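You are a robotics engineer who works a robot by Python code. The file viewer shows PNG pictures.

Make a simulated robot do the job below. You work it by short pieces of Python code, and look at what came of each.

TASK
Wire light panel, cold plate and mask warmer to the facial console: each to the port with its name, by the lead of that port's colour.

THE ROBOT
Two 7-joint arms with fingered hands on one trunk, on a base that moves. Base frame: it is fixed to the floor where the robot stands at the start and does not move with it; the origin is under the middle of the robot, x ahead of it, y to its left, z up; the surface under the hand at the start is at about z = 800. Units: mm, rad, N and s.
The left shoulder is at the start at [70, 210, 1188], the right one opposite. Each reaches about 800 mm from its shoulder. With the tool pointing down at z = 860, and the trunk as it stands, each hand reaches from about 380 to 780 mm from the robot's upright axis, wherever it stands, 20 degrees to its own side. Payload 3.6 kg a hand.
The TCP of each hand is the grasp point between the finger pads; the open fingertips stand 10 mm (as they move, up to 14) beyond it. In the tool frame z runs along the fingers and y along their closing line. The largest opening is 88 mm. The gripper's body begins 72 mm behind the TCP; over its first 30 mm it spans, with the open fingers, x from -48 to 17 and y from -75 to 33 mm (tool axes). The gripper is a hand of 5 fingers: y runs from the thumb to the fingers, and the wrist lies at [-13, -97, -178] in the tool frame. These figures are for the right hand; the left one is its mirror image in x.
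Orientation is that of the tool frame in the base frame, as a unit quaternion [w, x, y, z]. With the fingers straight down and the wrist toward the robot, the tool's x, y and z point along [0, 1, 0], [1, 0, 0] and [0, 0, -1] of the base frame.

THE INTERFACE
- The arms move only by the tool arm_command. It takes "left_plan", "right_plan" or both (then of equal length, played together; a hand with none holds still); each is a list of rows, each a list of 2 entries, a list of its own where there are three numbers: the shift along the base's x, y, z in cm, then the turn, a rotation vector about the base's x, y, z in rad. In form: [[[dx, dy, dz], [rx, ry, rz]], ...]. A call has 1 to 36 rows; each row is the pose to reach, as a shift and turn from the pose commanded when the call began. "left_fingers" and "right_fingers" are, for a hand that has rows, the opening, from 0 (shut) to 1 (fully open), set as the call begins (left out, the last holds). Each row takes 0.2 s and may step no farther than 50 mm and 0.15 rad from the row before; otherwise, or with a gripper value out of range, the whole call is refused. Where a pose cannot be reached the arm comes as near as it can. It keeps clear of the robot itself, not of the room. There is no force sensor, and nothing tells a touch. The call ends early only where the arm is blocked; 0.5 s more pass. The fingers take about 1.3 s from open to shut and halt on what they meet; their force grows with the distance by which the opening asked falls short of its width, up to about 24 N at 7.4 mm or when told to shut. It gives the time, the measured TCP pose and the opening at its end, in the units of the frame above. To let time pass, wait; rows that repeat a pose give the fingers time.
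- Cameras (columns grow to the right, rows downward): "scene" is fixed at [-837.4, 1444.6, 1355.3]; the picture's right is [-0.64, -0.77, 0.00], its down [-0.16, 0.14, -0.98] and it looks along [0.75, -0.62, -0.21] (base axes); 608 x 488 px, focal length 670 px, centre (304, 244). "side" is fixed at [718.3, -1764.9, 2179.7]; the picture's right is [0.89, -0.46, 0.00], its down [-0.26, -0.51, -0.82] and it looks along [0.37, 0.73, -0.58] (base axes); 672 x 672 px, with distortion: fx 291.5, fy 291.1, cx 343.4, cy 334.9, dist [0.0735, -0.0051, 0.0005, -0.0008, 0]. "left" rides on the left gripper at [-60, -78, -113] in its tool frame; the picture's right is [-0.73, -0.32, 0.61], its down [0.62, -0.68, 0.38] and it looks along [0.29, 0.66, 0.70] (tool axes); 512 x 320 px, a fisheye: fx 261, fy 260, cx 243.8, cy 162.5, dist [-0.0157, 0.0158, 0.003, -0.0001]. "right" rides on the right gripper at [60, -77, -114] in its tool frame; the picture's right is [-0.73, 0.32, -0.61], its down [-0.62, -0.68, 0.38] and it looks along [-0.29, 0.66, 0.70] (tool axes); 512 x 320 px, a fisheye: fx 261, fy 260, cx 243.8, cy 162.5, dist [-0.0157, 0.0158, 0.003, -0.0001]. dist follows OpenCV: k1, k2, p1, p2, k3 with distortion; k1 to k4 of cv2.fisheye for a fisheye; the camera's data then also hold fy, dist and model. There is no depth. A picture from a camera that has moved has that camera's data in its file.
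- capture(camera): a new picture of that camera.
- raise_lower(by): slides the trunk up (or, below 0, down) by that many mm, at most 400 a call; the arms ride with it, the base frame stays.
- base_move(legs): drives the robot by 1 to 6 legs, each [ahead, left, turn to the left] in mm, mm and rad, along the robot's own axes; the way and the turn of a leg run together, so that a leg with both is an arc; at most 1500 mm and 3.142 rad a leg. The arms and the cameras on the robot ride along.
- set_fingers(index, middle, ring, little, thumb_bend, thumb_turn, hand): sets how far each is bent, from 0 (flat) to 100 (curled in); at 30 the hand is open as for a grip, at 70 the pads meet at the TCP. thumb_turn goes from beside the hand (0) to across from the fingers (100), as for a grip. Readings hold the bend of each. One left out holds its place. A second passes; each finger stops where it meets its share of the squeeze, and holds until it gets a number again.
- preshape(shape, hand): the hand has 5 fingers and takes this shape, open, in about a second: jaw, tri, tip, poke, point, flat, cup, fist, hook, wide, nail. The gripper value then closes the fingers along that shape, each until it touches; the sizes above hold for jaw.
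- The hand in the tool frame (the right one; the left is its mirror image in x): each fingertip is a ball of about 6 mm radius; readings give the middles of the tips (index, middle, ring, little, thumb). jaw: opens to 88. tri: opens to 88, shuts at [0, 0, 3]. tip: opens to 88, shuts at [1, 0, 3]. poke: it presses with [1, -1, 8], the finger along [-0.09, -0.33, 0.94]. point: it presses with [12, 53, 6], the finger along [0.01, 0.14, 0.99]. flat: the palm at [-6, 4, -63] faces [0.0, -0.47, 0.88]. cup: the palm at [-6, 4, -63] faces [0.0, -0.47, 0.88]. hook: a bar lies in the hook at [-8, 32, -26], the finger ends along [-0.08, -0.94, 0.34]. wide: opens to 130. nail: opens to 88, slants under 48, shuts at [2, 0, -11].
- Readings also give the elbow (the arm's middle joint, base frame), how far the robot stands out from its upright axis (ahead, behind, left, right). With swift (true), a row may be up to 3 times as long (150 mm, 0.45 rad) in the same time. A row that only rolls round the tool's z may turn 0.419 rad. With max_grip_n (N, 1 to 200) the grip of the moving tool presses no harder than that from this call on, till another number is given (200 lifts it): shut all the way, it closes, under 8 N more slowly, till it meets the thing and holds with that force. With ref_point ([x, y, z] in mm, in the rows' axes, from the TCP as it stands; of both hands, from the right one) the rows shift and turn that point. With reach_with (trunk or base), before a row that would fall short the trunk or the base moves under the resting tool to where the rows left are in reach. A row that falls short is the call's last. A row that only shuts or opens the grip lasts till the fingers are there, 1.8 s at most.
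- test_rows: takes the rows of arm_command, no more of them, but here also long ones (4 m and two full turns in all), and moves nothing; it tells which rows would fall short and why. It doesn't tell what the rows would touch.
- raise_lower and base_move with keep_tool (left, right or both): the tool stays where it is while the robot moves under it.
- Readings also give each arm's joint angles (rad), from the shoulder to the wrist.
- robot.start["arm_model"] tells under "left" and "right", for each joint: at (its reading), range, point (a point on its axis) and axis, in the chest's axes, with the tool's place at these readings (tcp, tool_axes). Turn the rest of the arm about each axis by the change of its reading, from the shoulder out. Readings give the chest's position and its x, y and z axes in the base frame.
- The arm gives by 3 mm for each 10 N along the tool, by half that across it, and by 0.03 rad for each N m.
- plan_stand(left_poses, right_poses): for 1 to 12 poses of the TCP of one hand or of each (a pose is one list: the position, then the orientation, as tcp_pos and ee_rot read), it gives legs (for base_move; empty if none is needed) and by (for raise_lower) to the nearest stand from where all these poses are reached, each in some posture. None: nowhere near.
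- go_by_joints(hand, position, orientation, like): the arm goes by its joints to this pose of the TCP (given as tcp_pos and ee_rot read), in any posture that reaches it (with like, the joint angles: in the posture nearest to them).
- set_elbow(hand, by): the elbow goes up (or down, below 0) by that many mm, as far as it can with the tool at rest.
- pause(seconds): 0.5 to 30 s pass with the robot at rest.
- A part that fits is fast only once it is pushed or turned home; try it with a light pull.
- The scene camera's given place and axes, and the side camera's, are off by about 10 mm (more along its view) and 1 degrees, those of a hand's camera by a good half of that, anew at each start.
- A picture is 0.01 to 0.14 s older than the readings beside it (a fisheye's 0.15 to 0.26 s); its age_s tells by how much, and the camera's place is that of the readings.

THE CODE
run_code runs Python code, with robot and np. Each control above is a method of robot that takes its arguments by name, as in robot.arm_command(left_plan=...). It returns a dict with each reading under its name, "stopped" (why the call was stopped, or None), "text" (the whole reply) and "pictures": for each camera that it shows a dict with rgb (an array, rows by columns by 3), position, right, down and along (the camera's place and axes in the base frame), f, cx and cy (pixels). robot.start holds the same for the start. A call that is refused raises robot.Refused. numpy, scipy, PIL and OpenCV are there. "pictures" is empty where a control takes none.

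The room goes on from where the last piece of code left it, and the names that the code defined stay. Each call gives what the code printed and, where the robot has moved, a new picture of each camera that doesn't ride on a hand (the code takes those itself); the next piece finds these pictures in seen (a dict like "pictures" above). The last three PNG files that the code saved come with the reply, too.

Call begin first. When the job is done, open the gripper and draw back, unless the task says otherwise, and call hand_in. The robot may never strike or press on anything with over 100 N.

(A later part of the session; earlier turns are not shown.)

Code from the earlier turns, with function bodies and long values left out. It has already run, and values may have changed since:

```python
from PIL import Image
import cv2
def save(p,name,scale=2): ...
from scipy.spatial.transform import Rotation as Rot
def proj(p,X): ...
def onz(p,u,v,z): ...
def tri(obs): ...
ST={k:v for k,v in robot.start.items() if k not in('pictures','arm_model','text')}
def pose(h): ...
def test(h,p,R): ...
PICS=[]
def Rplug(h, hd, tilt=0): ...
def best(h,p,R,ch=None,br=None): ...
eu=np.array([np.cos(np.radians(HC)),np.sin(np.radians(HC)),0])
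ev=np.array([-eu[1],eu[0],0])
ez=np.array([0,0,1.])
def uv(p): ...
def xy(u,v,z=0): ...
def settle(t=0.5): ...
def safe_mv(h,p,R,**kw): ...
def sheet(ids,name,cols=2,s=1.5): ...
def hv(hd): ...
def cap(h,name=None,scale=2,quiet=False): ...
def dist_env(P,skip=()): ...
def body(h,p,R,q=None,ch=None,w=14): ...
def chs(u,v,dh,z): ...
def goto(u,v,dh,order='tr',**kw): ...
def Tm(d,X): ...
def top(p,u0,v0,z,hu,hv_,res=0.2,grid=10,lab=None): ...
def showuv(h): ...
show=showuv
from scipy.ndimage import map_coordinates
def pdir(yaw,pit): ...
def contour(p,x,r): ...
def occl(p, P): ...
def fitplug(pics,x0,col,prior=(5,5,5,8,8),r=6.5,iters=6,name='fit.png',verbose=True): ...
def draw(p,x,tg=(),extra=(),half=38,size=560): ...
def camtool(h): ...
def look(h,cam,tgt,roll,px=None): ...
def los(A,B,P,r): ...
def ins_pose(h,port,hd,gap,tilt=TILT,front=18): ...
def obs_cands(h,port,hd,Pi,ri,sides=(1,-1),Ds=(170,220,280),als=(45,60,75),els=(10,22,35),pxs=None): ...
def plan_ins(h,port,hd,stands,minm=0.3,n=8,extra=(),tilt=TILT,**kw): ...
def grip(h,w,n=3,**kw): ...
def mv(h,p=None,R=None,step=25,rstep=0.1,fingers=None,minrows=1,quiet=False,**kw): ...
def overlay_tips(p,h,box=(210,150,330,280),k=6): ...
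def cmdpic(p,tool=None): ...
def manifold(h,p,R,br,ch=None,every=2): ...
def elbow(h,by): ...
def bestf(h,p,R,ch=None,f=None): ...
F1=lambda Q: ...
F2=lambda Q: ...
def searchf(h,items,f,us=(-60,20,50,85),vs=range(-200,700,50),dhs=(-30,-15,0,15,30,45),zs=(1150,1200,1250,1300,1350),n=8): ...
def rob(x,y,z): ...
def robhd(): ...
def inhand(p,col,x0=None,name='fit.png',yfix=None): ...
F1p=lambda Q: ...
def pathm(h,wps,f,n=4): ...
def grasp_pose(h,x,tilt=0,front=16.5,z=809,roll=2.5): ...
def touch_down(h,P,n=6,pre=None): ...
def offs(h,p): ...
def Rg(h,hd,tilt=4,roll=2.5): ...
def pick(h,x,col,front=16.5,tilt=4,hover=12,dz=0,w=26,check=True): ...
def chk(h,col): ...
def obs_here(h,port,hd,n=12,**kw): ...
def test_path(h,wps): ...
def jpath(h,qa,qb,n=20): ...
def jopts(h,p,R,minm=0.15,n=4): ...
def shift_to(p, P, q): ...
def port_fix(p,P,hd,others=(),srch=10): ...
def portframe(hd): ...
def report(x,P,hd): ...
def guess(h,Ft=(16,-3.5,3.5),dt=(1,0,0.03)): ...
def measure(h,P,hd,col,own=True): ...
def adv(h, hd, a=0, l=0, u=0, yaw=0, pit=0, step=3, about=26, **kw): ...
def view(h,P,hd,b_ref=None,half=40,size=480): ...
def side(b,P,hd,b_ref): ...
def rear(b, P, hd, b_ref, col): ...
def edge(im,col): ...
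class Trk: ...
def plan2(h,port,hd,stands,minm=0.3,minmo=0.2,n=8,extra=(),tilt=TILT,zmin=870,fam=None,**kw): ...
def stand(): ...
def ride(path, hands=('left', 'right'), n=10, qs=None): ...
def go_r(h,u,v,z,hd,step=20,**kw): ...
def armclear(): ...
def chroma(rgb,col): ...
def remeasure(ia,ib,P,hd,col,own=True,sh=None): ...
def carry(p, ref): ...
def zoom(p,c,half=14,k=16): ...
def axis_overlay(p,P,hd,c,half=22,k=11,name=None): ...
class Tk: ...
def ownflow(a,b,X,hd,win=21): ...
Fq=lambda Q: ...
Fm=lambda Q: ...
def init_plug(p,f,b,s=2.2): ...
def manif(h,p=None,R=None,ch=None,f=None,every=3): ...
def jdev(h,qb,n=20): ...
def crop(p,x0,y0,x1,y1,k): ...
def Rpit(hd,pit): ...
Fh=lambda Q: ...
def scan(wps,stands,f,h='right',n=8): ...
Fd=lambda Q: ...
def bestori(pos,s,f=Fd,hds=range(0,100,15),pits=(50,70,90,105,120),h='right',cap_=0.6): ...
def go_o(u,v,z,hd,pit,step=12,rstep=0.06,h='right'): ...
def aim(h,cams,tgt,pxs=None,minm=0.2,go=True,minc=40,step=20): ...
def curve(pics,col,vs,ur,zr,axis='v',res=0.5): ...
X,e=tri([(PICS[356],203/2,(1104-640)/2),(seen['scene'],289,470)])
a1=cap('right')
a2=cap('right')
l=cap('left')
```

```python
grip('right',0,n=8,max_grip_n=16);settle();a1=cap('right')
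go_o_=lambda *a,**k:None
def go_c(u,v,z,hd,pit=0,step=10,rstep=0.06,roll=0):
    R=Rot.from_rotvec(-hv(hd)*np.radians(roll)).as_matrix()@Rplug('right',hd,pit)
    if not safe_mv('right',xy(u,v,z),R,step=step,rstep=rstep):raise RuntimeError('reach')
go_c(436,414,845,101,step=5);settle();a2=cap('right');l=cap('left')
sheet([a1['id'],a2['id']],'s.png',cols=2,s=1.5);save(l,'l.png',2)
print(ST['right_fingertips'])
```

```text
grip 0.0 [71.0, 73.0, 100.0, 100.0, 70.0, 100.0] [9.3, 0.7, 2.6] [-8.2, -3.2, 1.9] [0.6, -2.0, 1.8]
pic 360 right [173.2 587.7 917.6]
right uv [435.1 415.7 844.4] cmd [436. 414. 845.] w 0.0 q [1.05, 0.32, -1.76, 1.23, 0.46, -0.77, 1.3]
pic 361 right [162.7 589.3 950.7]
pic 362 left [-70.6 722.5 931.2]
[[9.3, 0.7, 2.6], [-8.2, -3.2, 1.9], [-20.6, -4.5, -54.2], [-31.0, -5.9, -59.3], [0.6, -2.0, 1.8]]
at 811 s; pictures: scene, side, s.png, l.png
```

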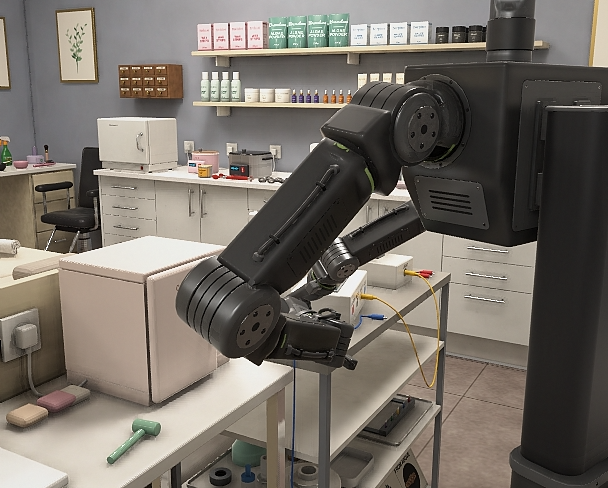

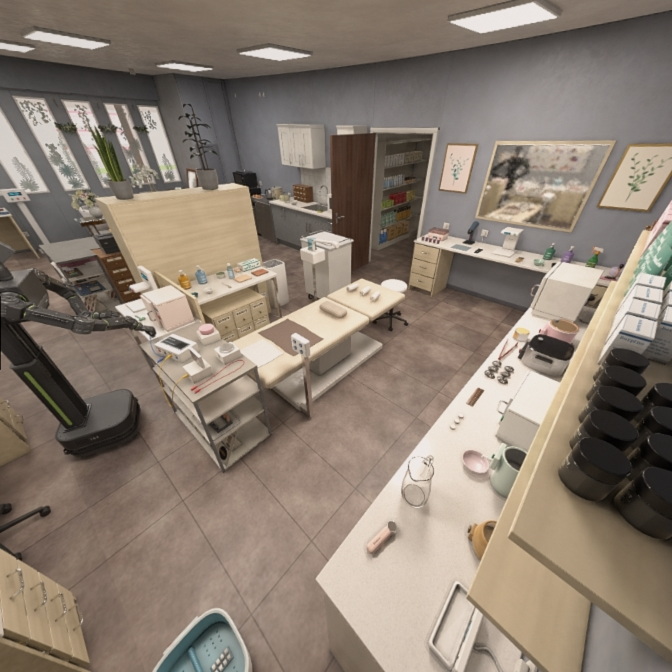

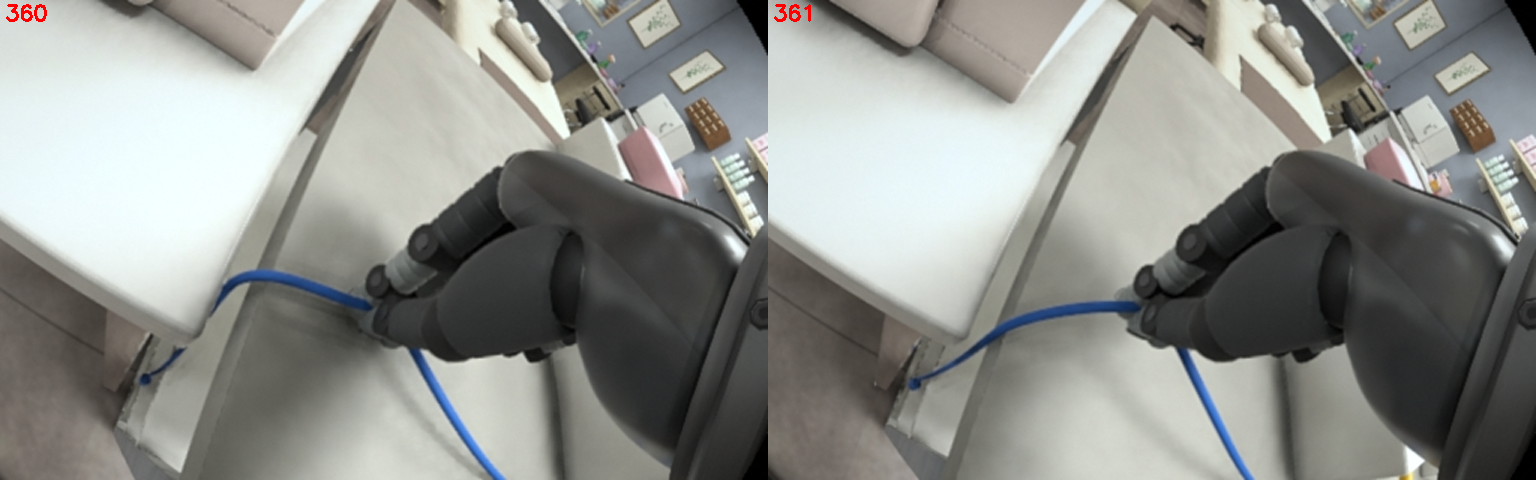

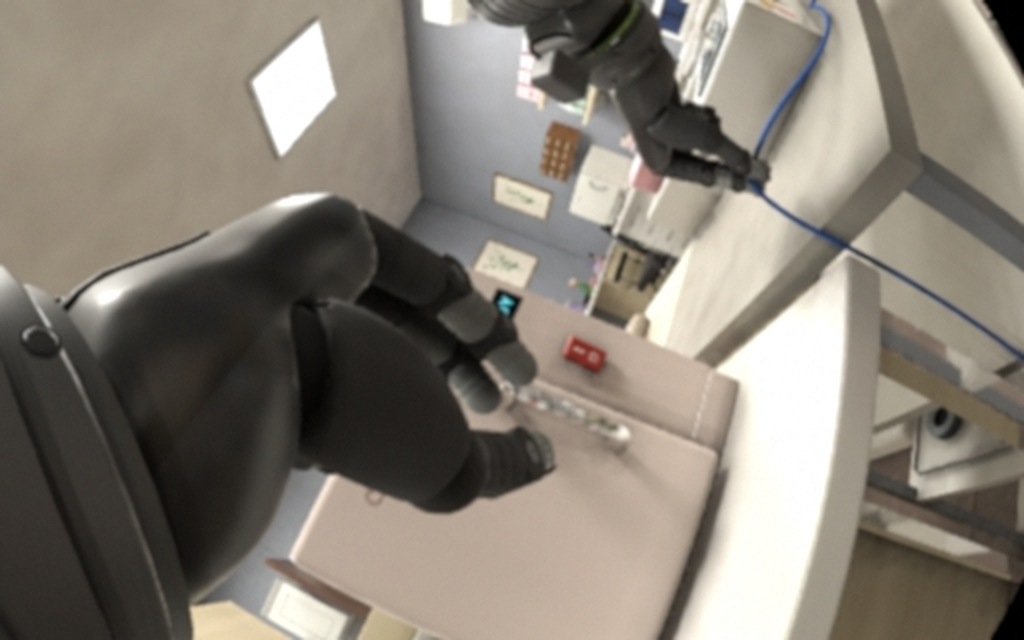

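```python
def Rcab(hd,roll,pit=0):return Rot.from_rotvec(-hv(hd)*np.radians(roll)).as_matrix()@Rplug('right',hd,pit)
print(uv(Rcab(111.5,30)[:,2]*100))
Fc=lambda Q:(Q[:,5]<0)&(np.abs(Q[:,4]-0.6)<1.5)&(Q[:,2]<0.3)
def scan2(wps,stands,f,n=6):
    out=[]
    for s in stands:
        ms=[];qs=[]
        for (a,b,c,hd,roll) in wps:
            m,q=bestf('right',xy(a,b,c),Rcab(hd,roll),chs(*s),f);ms.append(round(float(m),2));qs.append(q)
            if m<0:break
        if min(ms)>0:out.append((min(ms),s,ms,[q.round(1).tolist() for q in (qs[0],qs[len(qs)//2],qs[-1])]))
    out.sort(key=lambda o:-o[0])
    for o in out[:n]:print(o)
lift=[(392,432,900,105,0),(388,438,1050,111,10),(388,438,1200,111,25),(390,436,1400,111,40),(500,200,1400,111,40)]
scan2(lift,[(-80,660,-22,z) for z in (1320,1400)],Fc)
lay=[(500,200,1400,111,40),(700,-40,1400,111,40),(700,-40,1200,111,25),(550,-45,1000,111,10),(380,-50,830,111,0)]
scan2(lay,[(u,v,dh,z) for u in (-80,-30,20) for v in (200,300,400,500) for dh in (-30,-15,0) for z in (1320,1400)],Fc,n=10)
```

```text
[ 50.   -0.  -86.6]
(0.31, (-80, 660, -22, 1320), [0.53, 0.47, 0.31, 0.36, 0.91], [[1.2, 0.4, -1.9, 1.6, 0.5, -0.9, 1.5], [1.9, 0.7, -1.9, 2.2, 0.5, -1.0, 1.6], [1.9, 0.8, -1.6, 1.4, 1.4, -0.5, 0.4]])
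(0.25, (-80, 660, -22, 1400), [0.66, 0.5, 0.35, 0.25, 0.97], [[1.1, 0.3, -1.9, 1.3, 0.4, -0.8, 1.5], [1.8, 0.6, -2.1, 2.2, 0.3, -1.0, 1.9], [1.7, 0.9, -1.5, 1.5, 1.1, -0.4, 0.5]])
(0.45, (20, 300, -30, 1320), [0.45, 0.5, 0.46, 0.79, 0.83], [[2.5, 0.1, -1.9, 1.9, 0.9, -0.9, 1.9], [1.6, 0.1, -1.6, 0.7, 1.3, -0.5, 0.3], [0.9, 0.7, -1.7, 1.6, 0.4, -0.6, 1.0]])
(0.44, (-30, 300, -15, 1320), [0.44, 0.8, 0.77, 0.81, 0.84], [[2.5, 0.3, -2.1, 2.0, 0.9, -1.0, 1.8], [1.5, 0.4, -1.5, 0.8, 1.2, -0.5, 0.4], [0.8, 0.9, -1.6, 1.6, 0.3, -0.6, 1.1]])
(0.43, (20, 300, -30, 1400), [0.43, 0.58, 0.43, 0.77, 0.95], [[2.5, 0.0, -2.1, 2.0, 0.6, -1.0, 2.2], [1.4, 0.0, -1.6, 0.6, 1.2, -0.4, 0.3], [0.7, 0.5, -1.6, 1.2, 0.3, -0.4, 0.9]])
(0.39, (-30, 200, -15, 1320), [0.39, 0.68, 0.66, 0.66, 0.62], [[2.5, 0.0, -2.0, 1.8, 1.0, -1.0, 1.9], [1.6, 0.3, -1.6, 1.0, 0.9, -0.7, 0.8], [1.0, 0.7, -1.9, 1.7, 0.2, -0.8, 1.5]])
(0.35, (-30, 300, -15, 1400), [0.35, 0.87, 0.72, 0.93, 1.0], [[2.5, 0.2, -2.2, 2.1, 0.6, -1.0, 2.2], [1.5, 0.3, -1.6, 0.8, 1.1, -0.4, 0.5], [0.6, 0.7, -1.5, 1.3, 0.2, -0.4, 1.1]])
(0.35, (20, 300, -15, 1320), [0.35, 0.82, 0.84, 0.75, 0.75], [[2.6, 0.4, -2.0, 2.1, 0.9, -1.1, 1.9], [1.6, 0.6, -1.7, 1.2, 1.0, -0.6, 0.8], [0.5, 1.0, -1.3, 1.8, 0.3, -0.6, 1.0]])
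(0.33, (-80, 200, 0, 1320), [0.33, 0.79, 0.8, 0.67, 0.64], [[2.5, 0.2, -2.2, 1.8, 1.0, -1.1, 1.9], [1.7, 0.6, -1.8, 1.0, 1.0, -0.6, 0.9], [1.0, 0.9, -1.8, 1.7, 0.1, -0.8, 1.6]])
(0.33, (-80, 300, 0, 1320), [0.33, 0.87, 0.83, 0.85, 0.9], [[2.5, 0.6, -2.1, 2.0, 0.8, -1.1, 1.7], [1.6, 0.7, -1.6, 0.9, 1.2, -0.5, 0.4], [0.8, 1.1, -1.6, 1.6, 0.2, -0.5, 1.4]])
(0.31, (-30, 200, -15, 1400), [0.31, 0.74, 0.63, 0.75, 0.77], [[2.5, -0.1, -2.1, 1.9, 0.8, -1.1, 2.2], [1.4, 0.2, -1.6, 0.9, 0.7, -0.5, 0.9], [0.7, 0.6, -1.7, 1.4, 0.0, -0.6, 1.4]])
(0.3, (20, 200, -15, 1400), [0.3, 0.72, 0.76, 0.67, 0.72], [[2.6, -0.1, -2.1, 2.1, 0.9, -1.1, 2.3], [1.5, 0.4, -1.7, 1.3, 0.6, -0.7, 1.2], [0.2, 0.6, -1.0, 1.5, -0.0, -0.7, 0.9]])
at 811 s; pictures: none, as the robot has not moved
```

```python
ids=[]
go_c(392,428,880,104,step=8)
go_c(388,434,1000,108,step=10,roll=8);settle();ids+=[cap('right')['id'],cap('left')['id']]
go_c(388,436,1130,111,step=10,roll=18);settle();ids+=[cap('right')['id'],cap('left')['id']]
sheet(ids,'s.png',cols=2,s=1.5)
```

```text
right uv [392.8 429.  879. ] cmd [392. 428. 880.] w 0.0 q [1.07, 0.46, -1.74, 1.56, 0.4, -0.92, 1.34]
right uv [387.7 434.8 997.2] cmd [ 388.  434. 1000.] w 0.0 q [1.23, 0.61, -1.69, 1.91, 0.43, -1.06, 1.32]
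pic 363 right [  95.7  573.  1092.5]
pic 364 left [-70.6 722.3 931.2]
right uv [ 387.4  435.8 1127.2] cmd [ 388.  436. 1130.] w 0.0 q [1.42, 0.71, -1.59, 2.14, 0.5, -1.14, 1.3]
pic 365 right [  78.1  563.5 1204.4]
pic 366 left [-70.6 722.2 931.2]
at 821 s; pictures: scene, side, s.png
```

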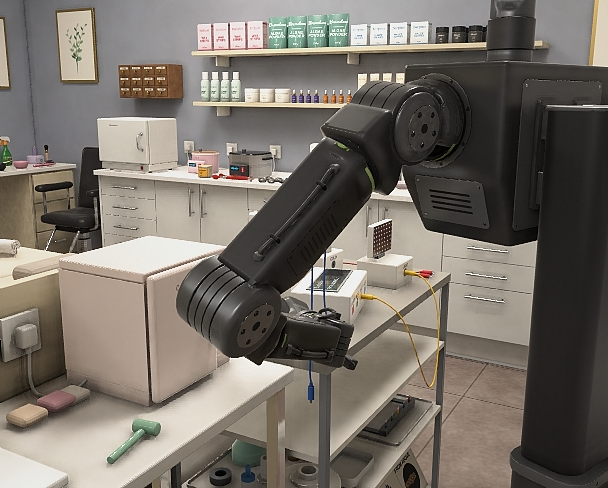

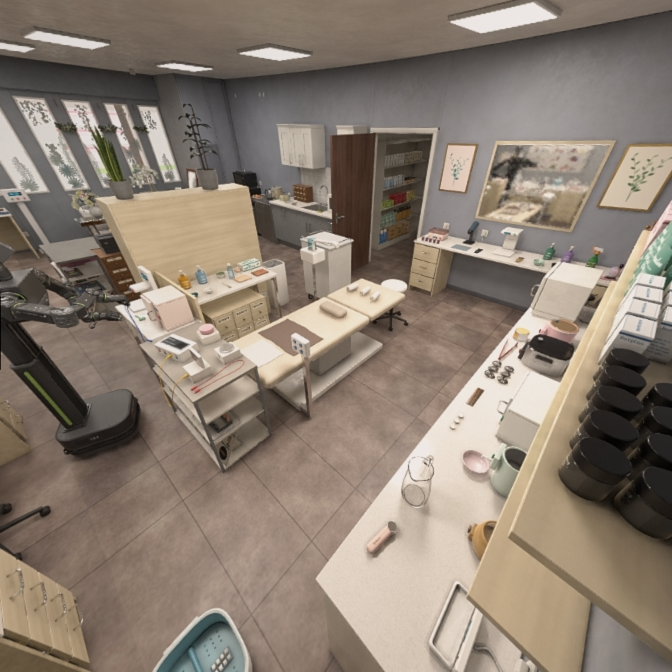

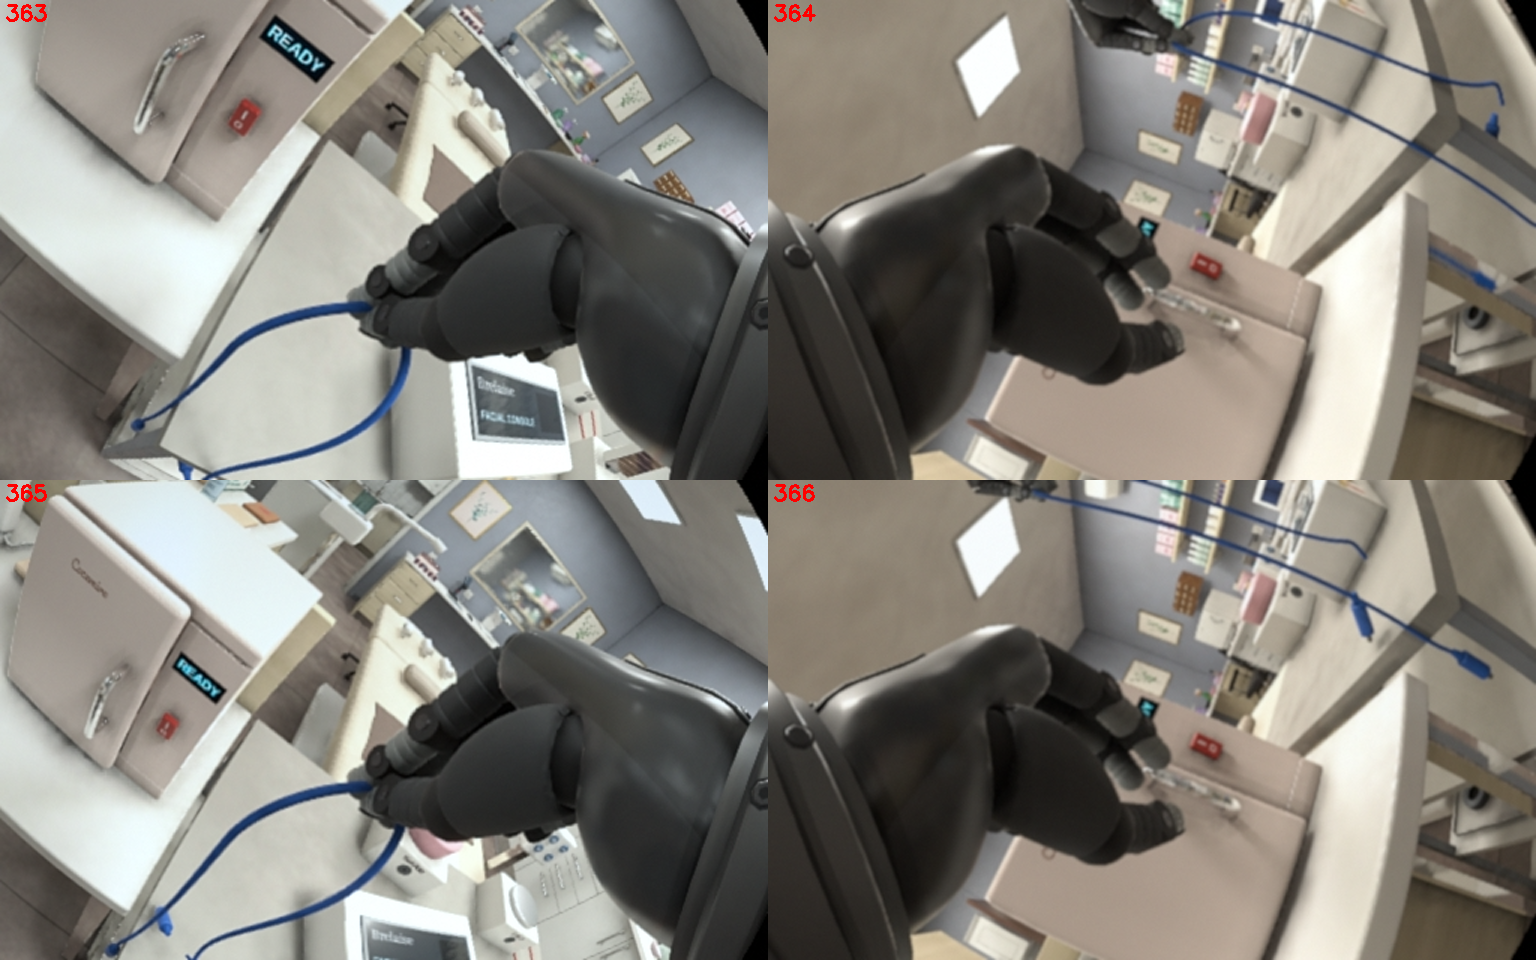

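```python
settle(3);a=cap('right');l=cap('left');s=cap('scene')
Image.fromarray(np.hstack([crop(a,20,200,220,320,4)[:480,:700],crop(l,330,0,505,160,3)])).save('a.png')
Image.fromarray(crop(s,260,230,380,420,4)).save('b.png')
```

```text
pic 367 right [  78.1  563.5 1204.3]
pic 368 left [-70.6 722.2 931.2]
pic 369 scene [-837.4 1444.6 1355.3]
at 827 s; pictures: scene, side, a.png, b.png
```

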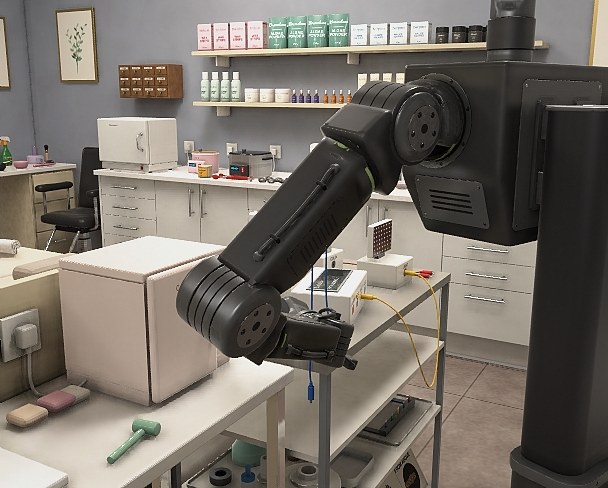

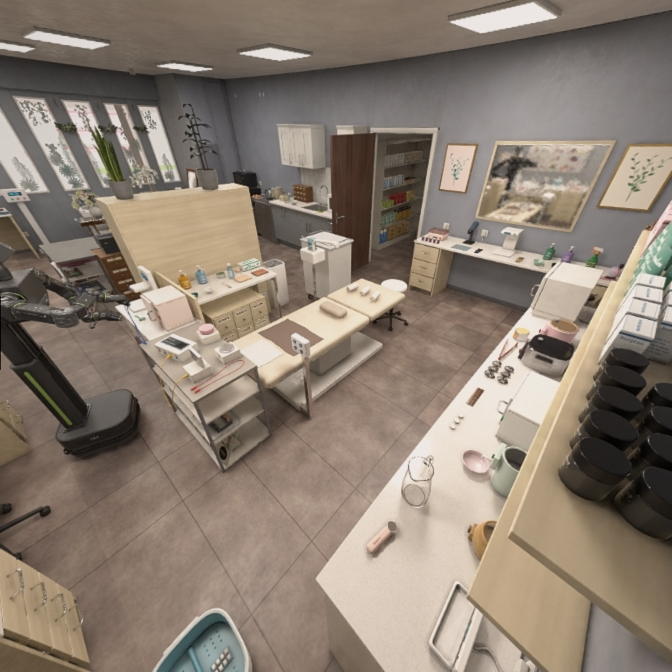

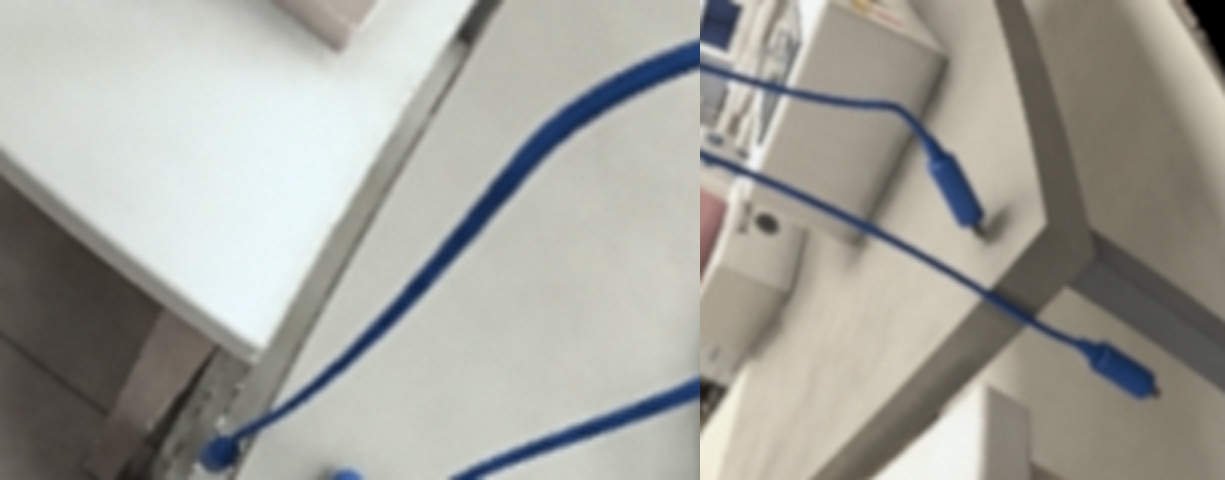

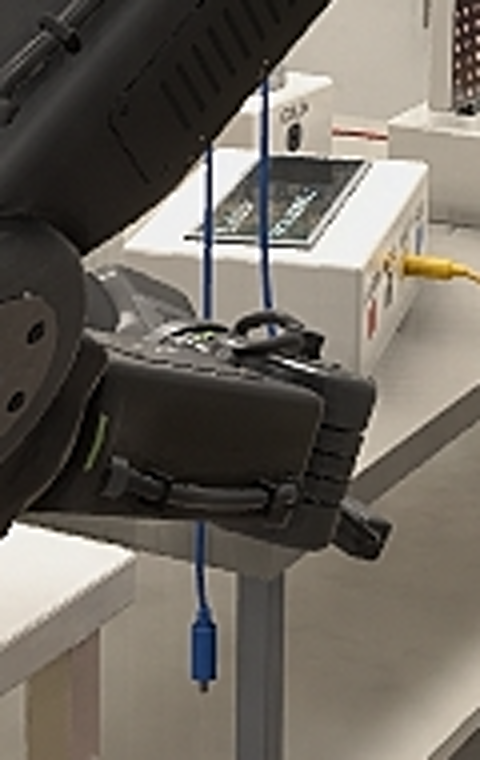

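```python
go_c(392,440,1260,111,step=10,roll=30);settle();l1=cap('left')
go_c(410,400,1365,111,step=10,roll=38);settle();l2=cap('left')
go_c(470,230,1370,111,step=10,roll=38);settle();l3=cap('left');a=cap('right')
sheet([l1['id'],l2['id'],l3['id'],a['id']],'s.png',cols=2,s=1.5)
ride([(-30,500,-20,1320),(-30,350,-20,1320)],hands=('left',))
```

```text
right uv [ 392.9  440.3 1257.6] cmd [ 392.  440. 1260.] w 0.0 q [1.6, 0.73, -1.44, 2.24, 0.58, -1.22, 1.3]
pic 370 left [-70.6 722.2 931.2]
right uv [ 411.2  399.3 1362.8] cmd [ 410.  400. 1365.] w 0.0 q [1.74, 0.8, -1.33, 2.12, 0.73, -1.1, 1.15]
pic 371 left [-70.6 722.1 931.2]
right uv [ 469.2  232.5 1368.9] cmd [ 470.  230. 1370.] w 0.0 q [1.73, 0.92, -1.38, 1.62, 1.13, -0.67, 0.56]
pic 372 left [-70.4 722.4 931.3]
pic 373 right [ 211.   396.7 1403.9]
  to [-30.0, 500.0, -20.0, 1320.0] left (106.0, 'handle', 8, np.float64(0.7)) tcp [390. 509. 939.]
  to [-30.0, 350.0, -20.0, 1320.0] left (106.0, 'console', 0, np.float64(1.0)) tcp [390. 359. 939.]
at 840 s; pictures: scene, side, s.png
```

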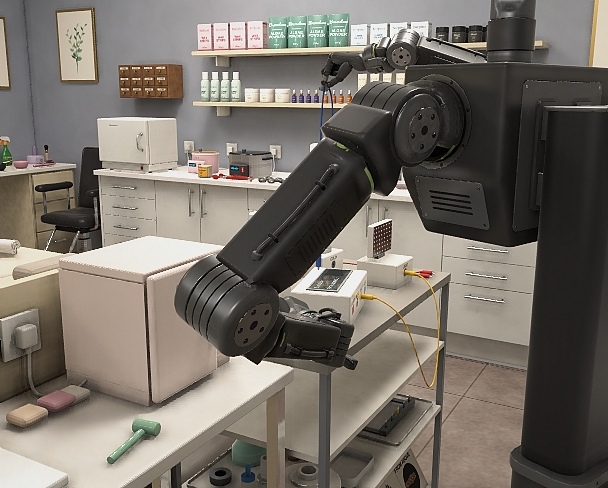

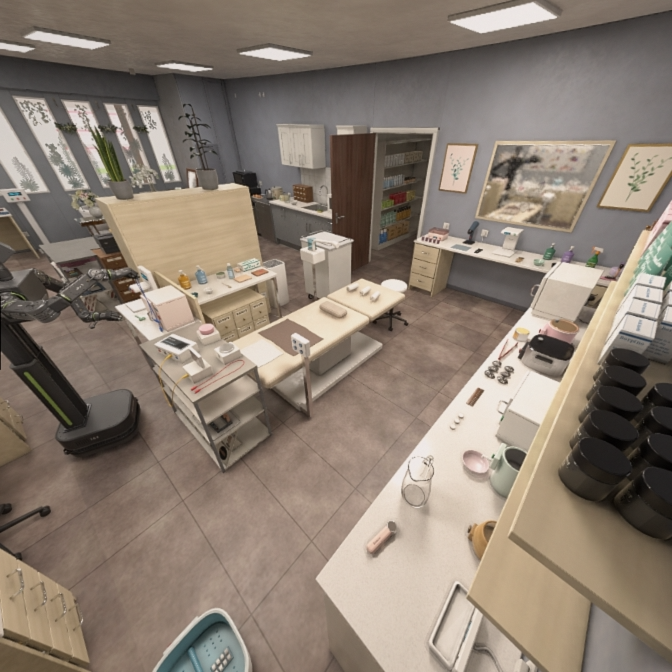

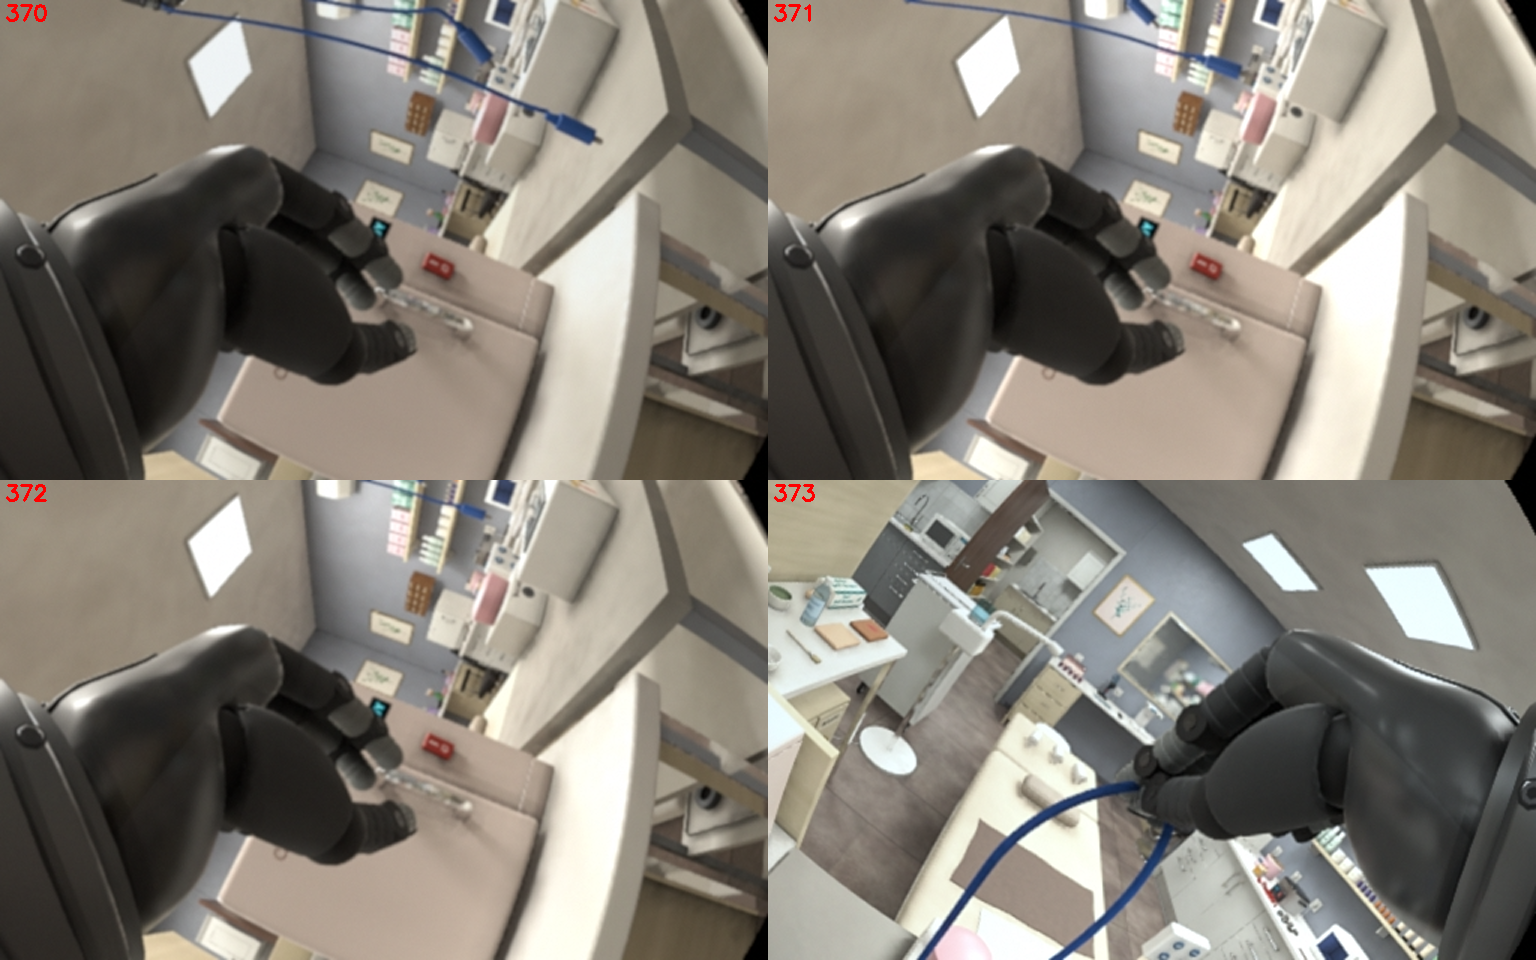

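```python
goto(-30,500,-20,keep_tool='right');show('right')
go_c(550,50,1375,111,step=10,roll=38)
goto(-30,330,-18,keep_tool='right');show('right');armclear()
aim('left',[xy(200,150,1020),xy(220,200,1050),xy(250,250,1080),xy(180,250,1050)],xy(660,-40,880),minc=70);armclear()
go_c(690,-30,1370,111,step=10,roll=38);settle(2)
l=cap('left','l.png',2.2);a=cap('right','r.png',1.5)
```

```text
base None [-208.8, 451.6, 0.03]
 at uv [-28.8 496.7] dh -19.78112661460753
right uv [ 468.7  232.3 1368.8] cmd None w 0.0 q [1.77, 0.83, -1.34, 2.1, 0.76, -1.09, 1.14]
right uv [ 551.6   47.6 1375.1] cmd [ 550.   50. 1375.] w 0.0 q [1.75, 0.88, -1.38, 1.45, 1.23, -0.65, 0.41]
base None [-151.6, 292.1, 0.057]
 at uv [-34.  327.3] dh -18.23414056775431
right uv [ 549.8   50.7 1376.6] cmd None w 0.0 q [1.75, 0.71, -1.36, 1.78, 0.77, -0.96, 1.0]
  arm-arm 310 left [(98.0, 'console', 0), (119.0, 'table', 12)] right [(420.0, 'panel', 12), (457.0, 'pot', 12)]
aim [ 368.9  210.9 1057.7] clear 158 m 0.34
left uv [ 367.5  209.9 1059. ] cmd [ 368.9  210.9 1057.7] w 13.0 q [-0.02, 0.19, -1.01, 2.18, -1.18, -1.18, 0.57]
  arm-arm 230 left [(160.0, 'console', 12), (242.0, 'table', 12)] right [(418.0, 'panel', 12), (458.0, 'pot', 12)]
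right uv [ 690.6  -29.6 1369.9] cmd [ 690.  -30. 1370.] w 0.0 q [1.72, 0.36, -1.35, 0.85, 1.17, -0.58, 0.32]
pic 374 left [ 130.2  264.  1051.4]
pic 375 right [ 512.5  235.4 1404.4]
at 868 s; pictures: scene, side, l.png, r.png
```

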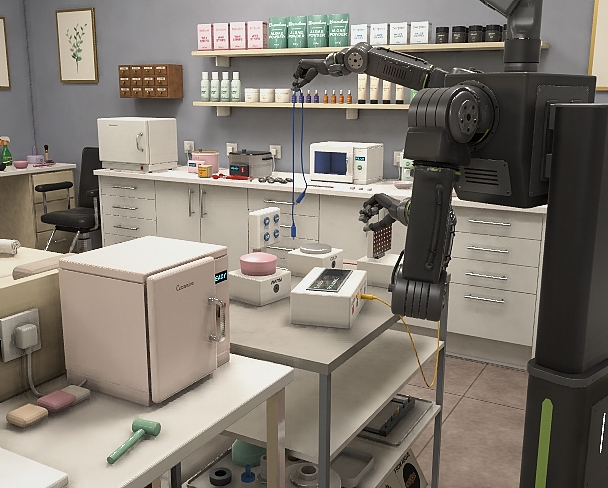

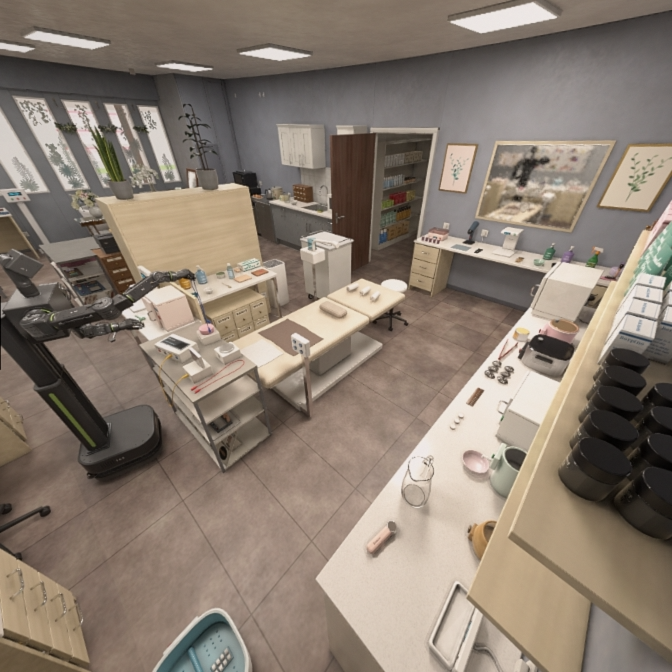

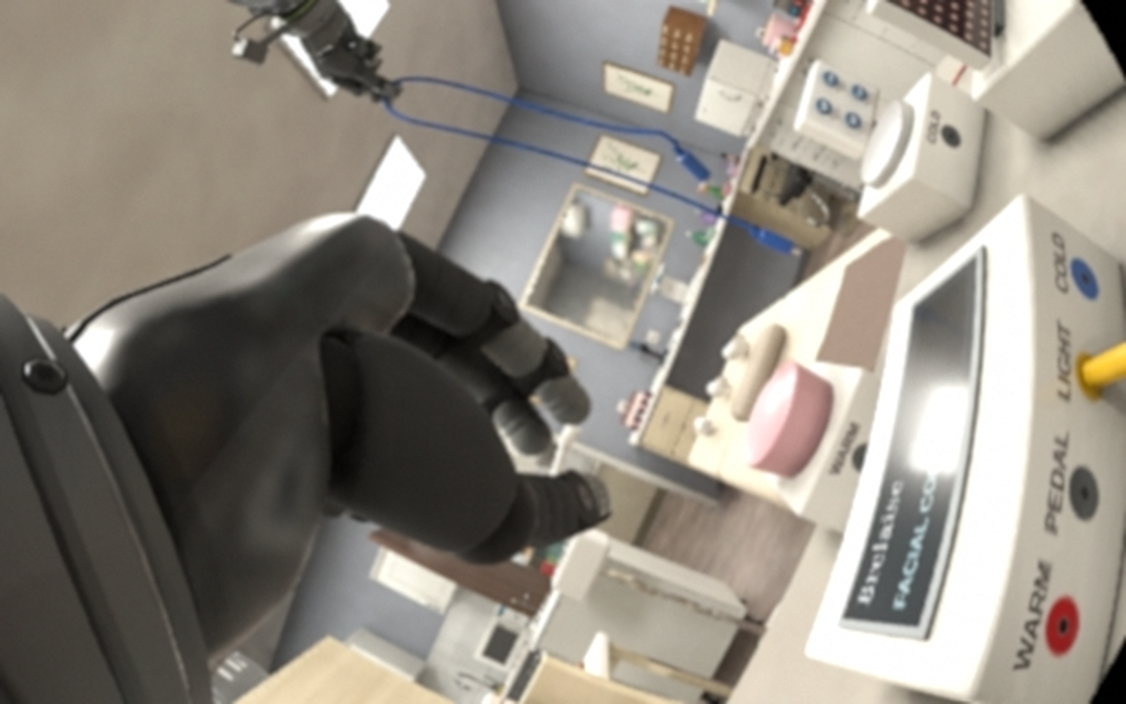

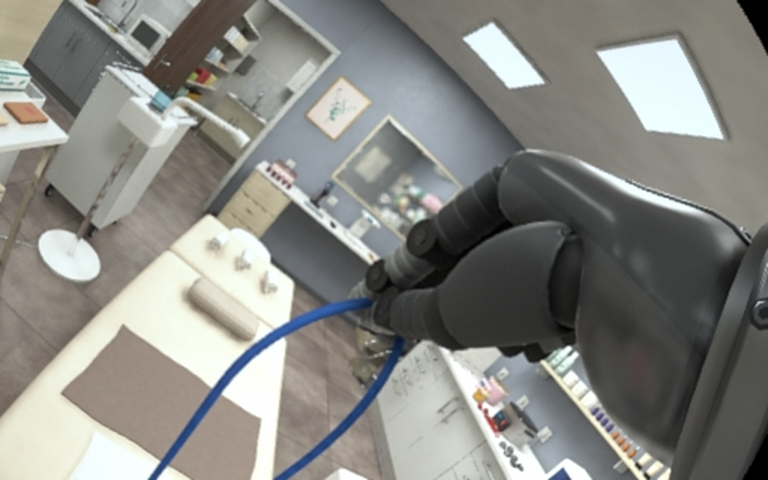

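```python
s=seen['scene'];l=PICS[374]
Image.fromarray(np.hstack([zoom(s,(298,215),half=32,k=9),zoom(l,(335,92),half=36,k=8)])).save('z.png')
t=pose('right')[0]
print(proj(s,t),proj(l,t))
```

```text
[301.2  92.9] [177.4  42.4]
at 868 s; pictures: z.png
```

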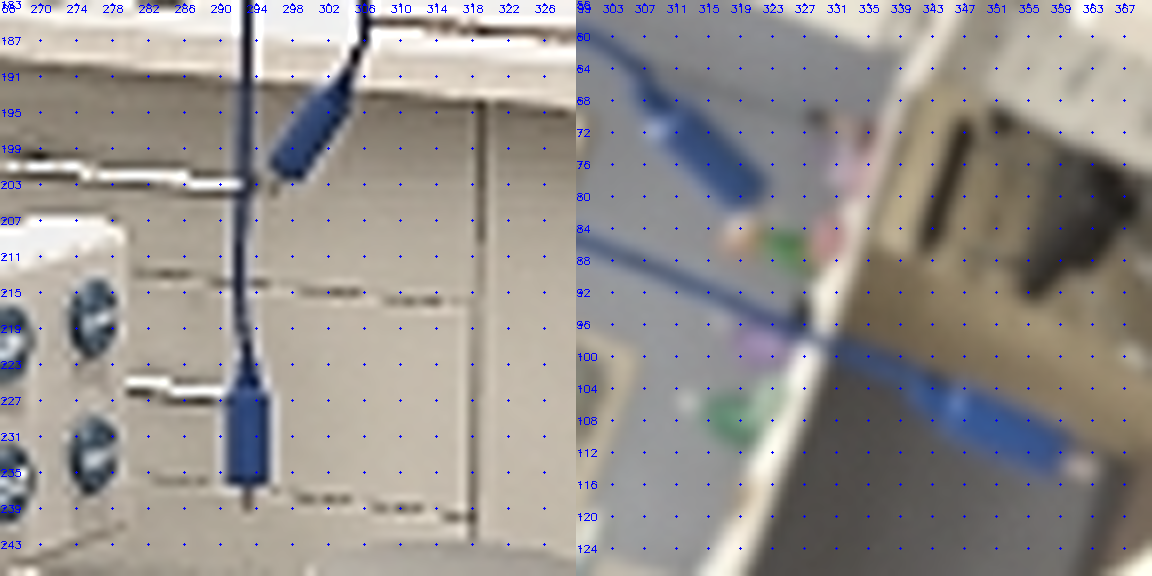

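```python
for nm,qs,ql in [('B2 tip',(297.5,243),(363,114.5)),('B1 F',(301.5,205.5),(320.5,80)),('B1 rear',(307.5,197),(309.5,70))]:
    X,e=tri([(s,*qs),(l,*ql)]);print(nm,uv(X-t),e)
```

```text
B2 tip [   6.5   11.4 -428.1] [0.7 0.7]
B1 F [  13.9  -26.3 -323.3] [0.3 0.3]
B1 rear [  -5.4  -28.2 -296.3] [0.9 0.9]
at 868 s; pictures: none, as the robot has not moved
```

```python
wps=[(720,-50,1262,111,28),(716,-50,1226,111,25),(615,-50,1130,111,14),(470,-50,985,111,5),(335,-50,850,111,0)]
print(test_path('right',[(xy(*w[:3]),Rcab(*w[3:])) for w in wps]))
ids=[]
go_c(*wps[0][:4],roll=wps[0][4],step=8);settle(1.5)
for w in wps[1:4]:
    go_c(*w[:4],roll=w[4],step=7);settle();ids+=[cap('right',quiet=True)['id'],cap('left',quiet=True)['id']]
sheet(ids,'s.png',cols=2,s=1.5)
```

```text
right hand would fall short: row 1, 2 (row 1: the arm is stretched; short by 17.0 mm and 0.017 rad; another posture of the arm reaches the last pose; with reach_with the robot looks for a place from which the rows are in reach)
NOT OK right hand would fall short: row 3 (row 3: the arm is stretched; short by 17.0 mm and 0.017 rad; no clear posture reaches the last pose from here; it does with the base 100.0 mm ahead and 0.0 to the left; with reach_with the robot looks for a place from which the rows are in reach)
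right fingertips at the last pose, as now bent (base frame): [[688.0, 227.0, 1260.0], [691.0, 212.0, 1258.0], [668.0, 189.0, 1308.0], [669.0, 179.0, 1311.0], [689.0, 222.0, 1259.0]]
Traceback (most recent call last):
  File "code171", line 4, in <module>
    go_c(*wps[0][:4],roll=wps[0][4],step=8);settle(1.5)
    ~~~~^^^^^^^^^^^^^^^^^^^^^^^^^^^^^^^^^^^
  File "code163", line 5, in go_c
    if not safe_mv('right',xy(u,v,z),R,step=step,rstep=rstep):raise RuntimeError('reach')
                                                              ^^^^^^^^^^^^^^^^^^^^^^^^^^^
RuntimeError: reach
at 872 s; pictures: scene, side
```

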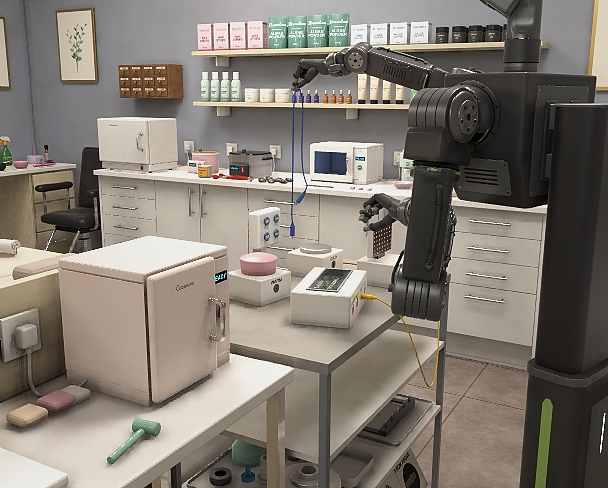

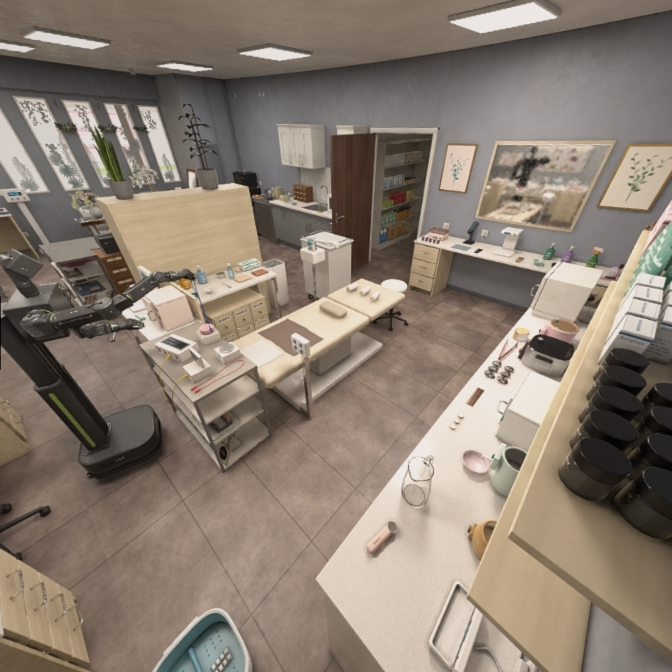

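```python
goto(15,310,-14,keep_tool='right');show('right');show('left');armclear()
print(test_path('right',[(xy(*w[:3]),Rcab(*w[3:])) for w in wps]))
ids=[]
go_c(*wps[0][:4],roll=wps[0][4],step=8);settle(1.5)
for w in wps[1:4]:
    go_c(*w[:4],roll=w[4],step=7);settle();ids+=[cap('right',quiet=True)['id'],cap('left',quiet=True)['id']];armclear()
sheet(ids,'s.png',cols=2,s=1.5)
```

```text
base None [-98.1, 294.4, 0.128]
 at uv [ 16.6 309.9] dh -14.166140222325463
right uv [ 691.3  -27.2 1371. ] cmd None w 0.0 q [1.73, 0.68, -1.38, 1.35, 0.93, -0.73, 0.69]
left uv [ 426.3  221.4 1058.7] cmd None w 13.0 q [-0.02, 0.19, -1.01, 2.18, -1.18, -1.17, 0.56]
  arm-arm 230 left [(156.0, 'console', 12), (233.0, 'table', 43)] right [(394.0, 'panel', 40), (445.0, 'pot', 12)]
every row is in reach
right uv [ 720.4  -48.7 1261.5] cmd [ 720.  -50. 1262.] w 0.0 q [1.61, 0.58, -1.44, 1.13, 1.05, -0.66, 0.52]
right uv [ 715.3  -51.5 1225.2] cmd [ 716.  -50. 1226.] w 0.0 q [1.56, 0.59, -1.44, 1.13, 1.06, -0.66, 0.51]
  arm-arm 230 left [(156.0, 'console', 12), (233.0, 'table', 43)] right [(311.0, 'panel', 16), (316.0, 'pot', 12)]
right uv [ 614.3  -49.6 1128.8] cmd [ 615.  -50. 1130.] w 0.0 q [1.48, 0.84, -1.56, 1.56, 0.95, -0.76, 0.75]
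  arm-arm 210 left [(156.0, 'console', 12), (233.0, 'table', 43)] right [(182.0, 'panel', 12), (236.0, 'pot', 0)]
right uv [471.3 -48.8 983.4] cmd [470. -50. 985.] w 0.0 q [1.16, 1.11, -1.6, 1.93, 0.61, -0.74, 1.0]
  arm-arm 147 left [(156.0, 'console', 12), (233.0, 'table', 43)] right [(46.0, 'panel', 23), (100.0, 'console', 12)]
at 898 s; pictures: scene, side, s.png
```

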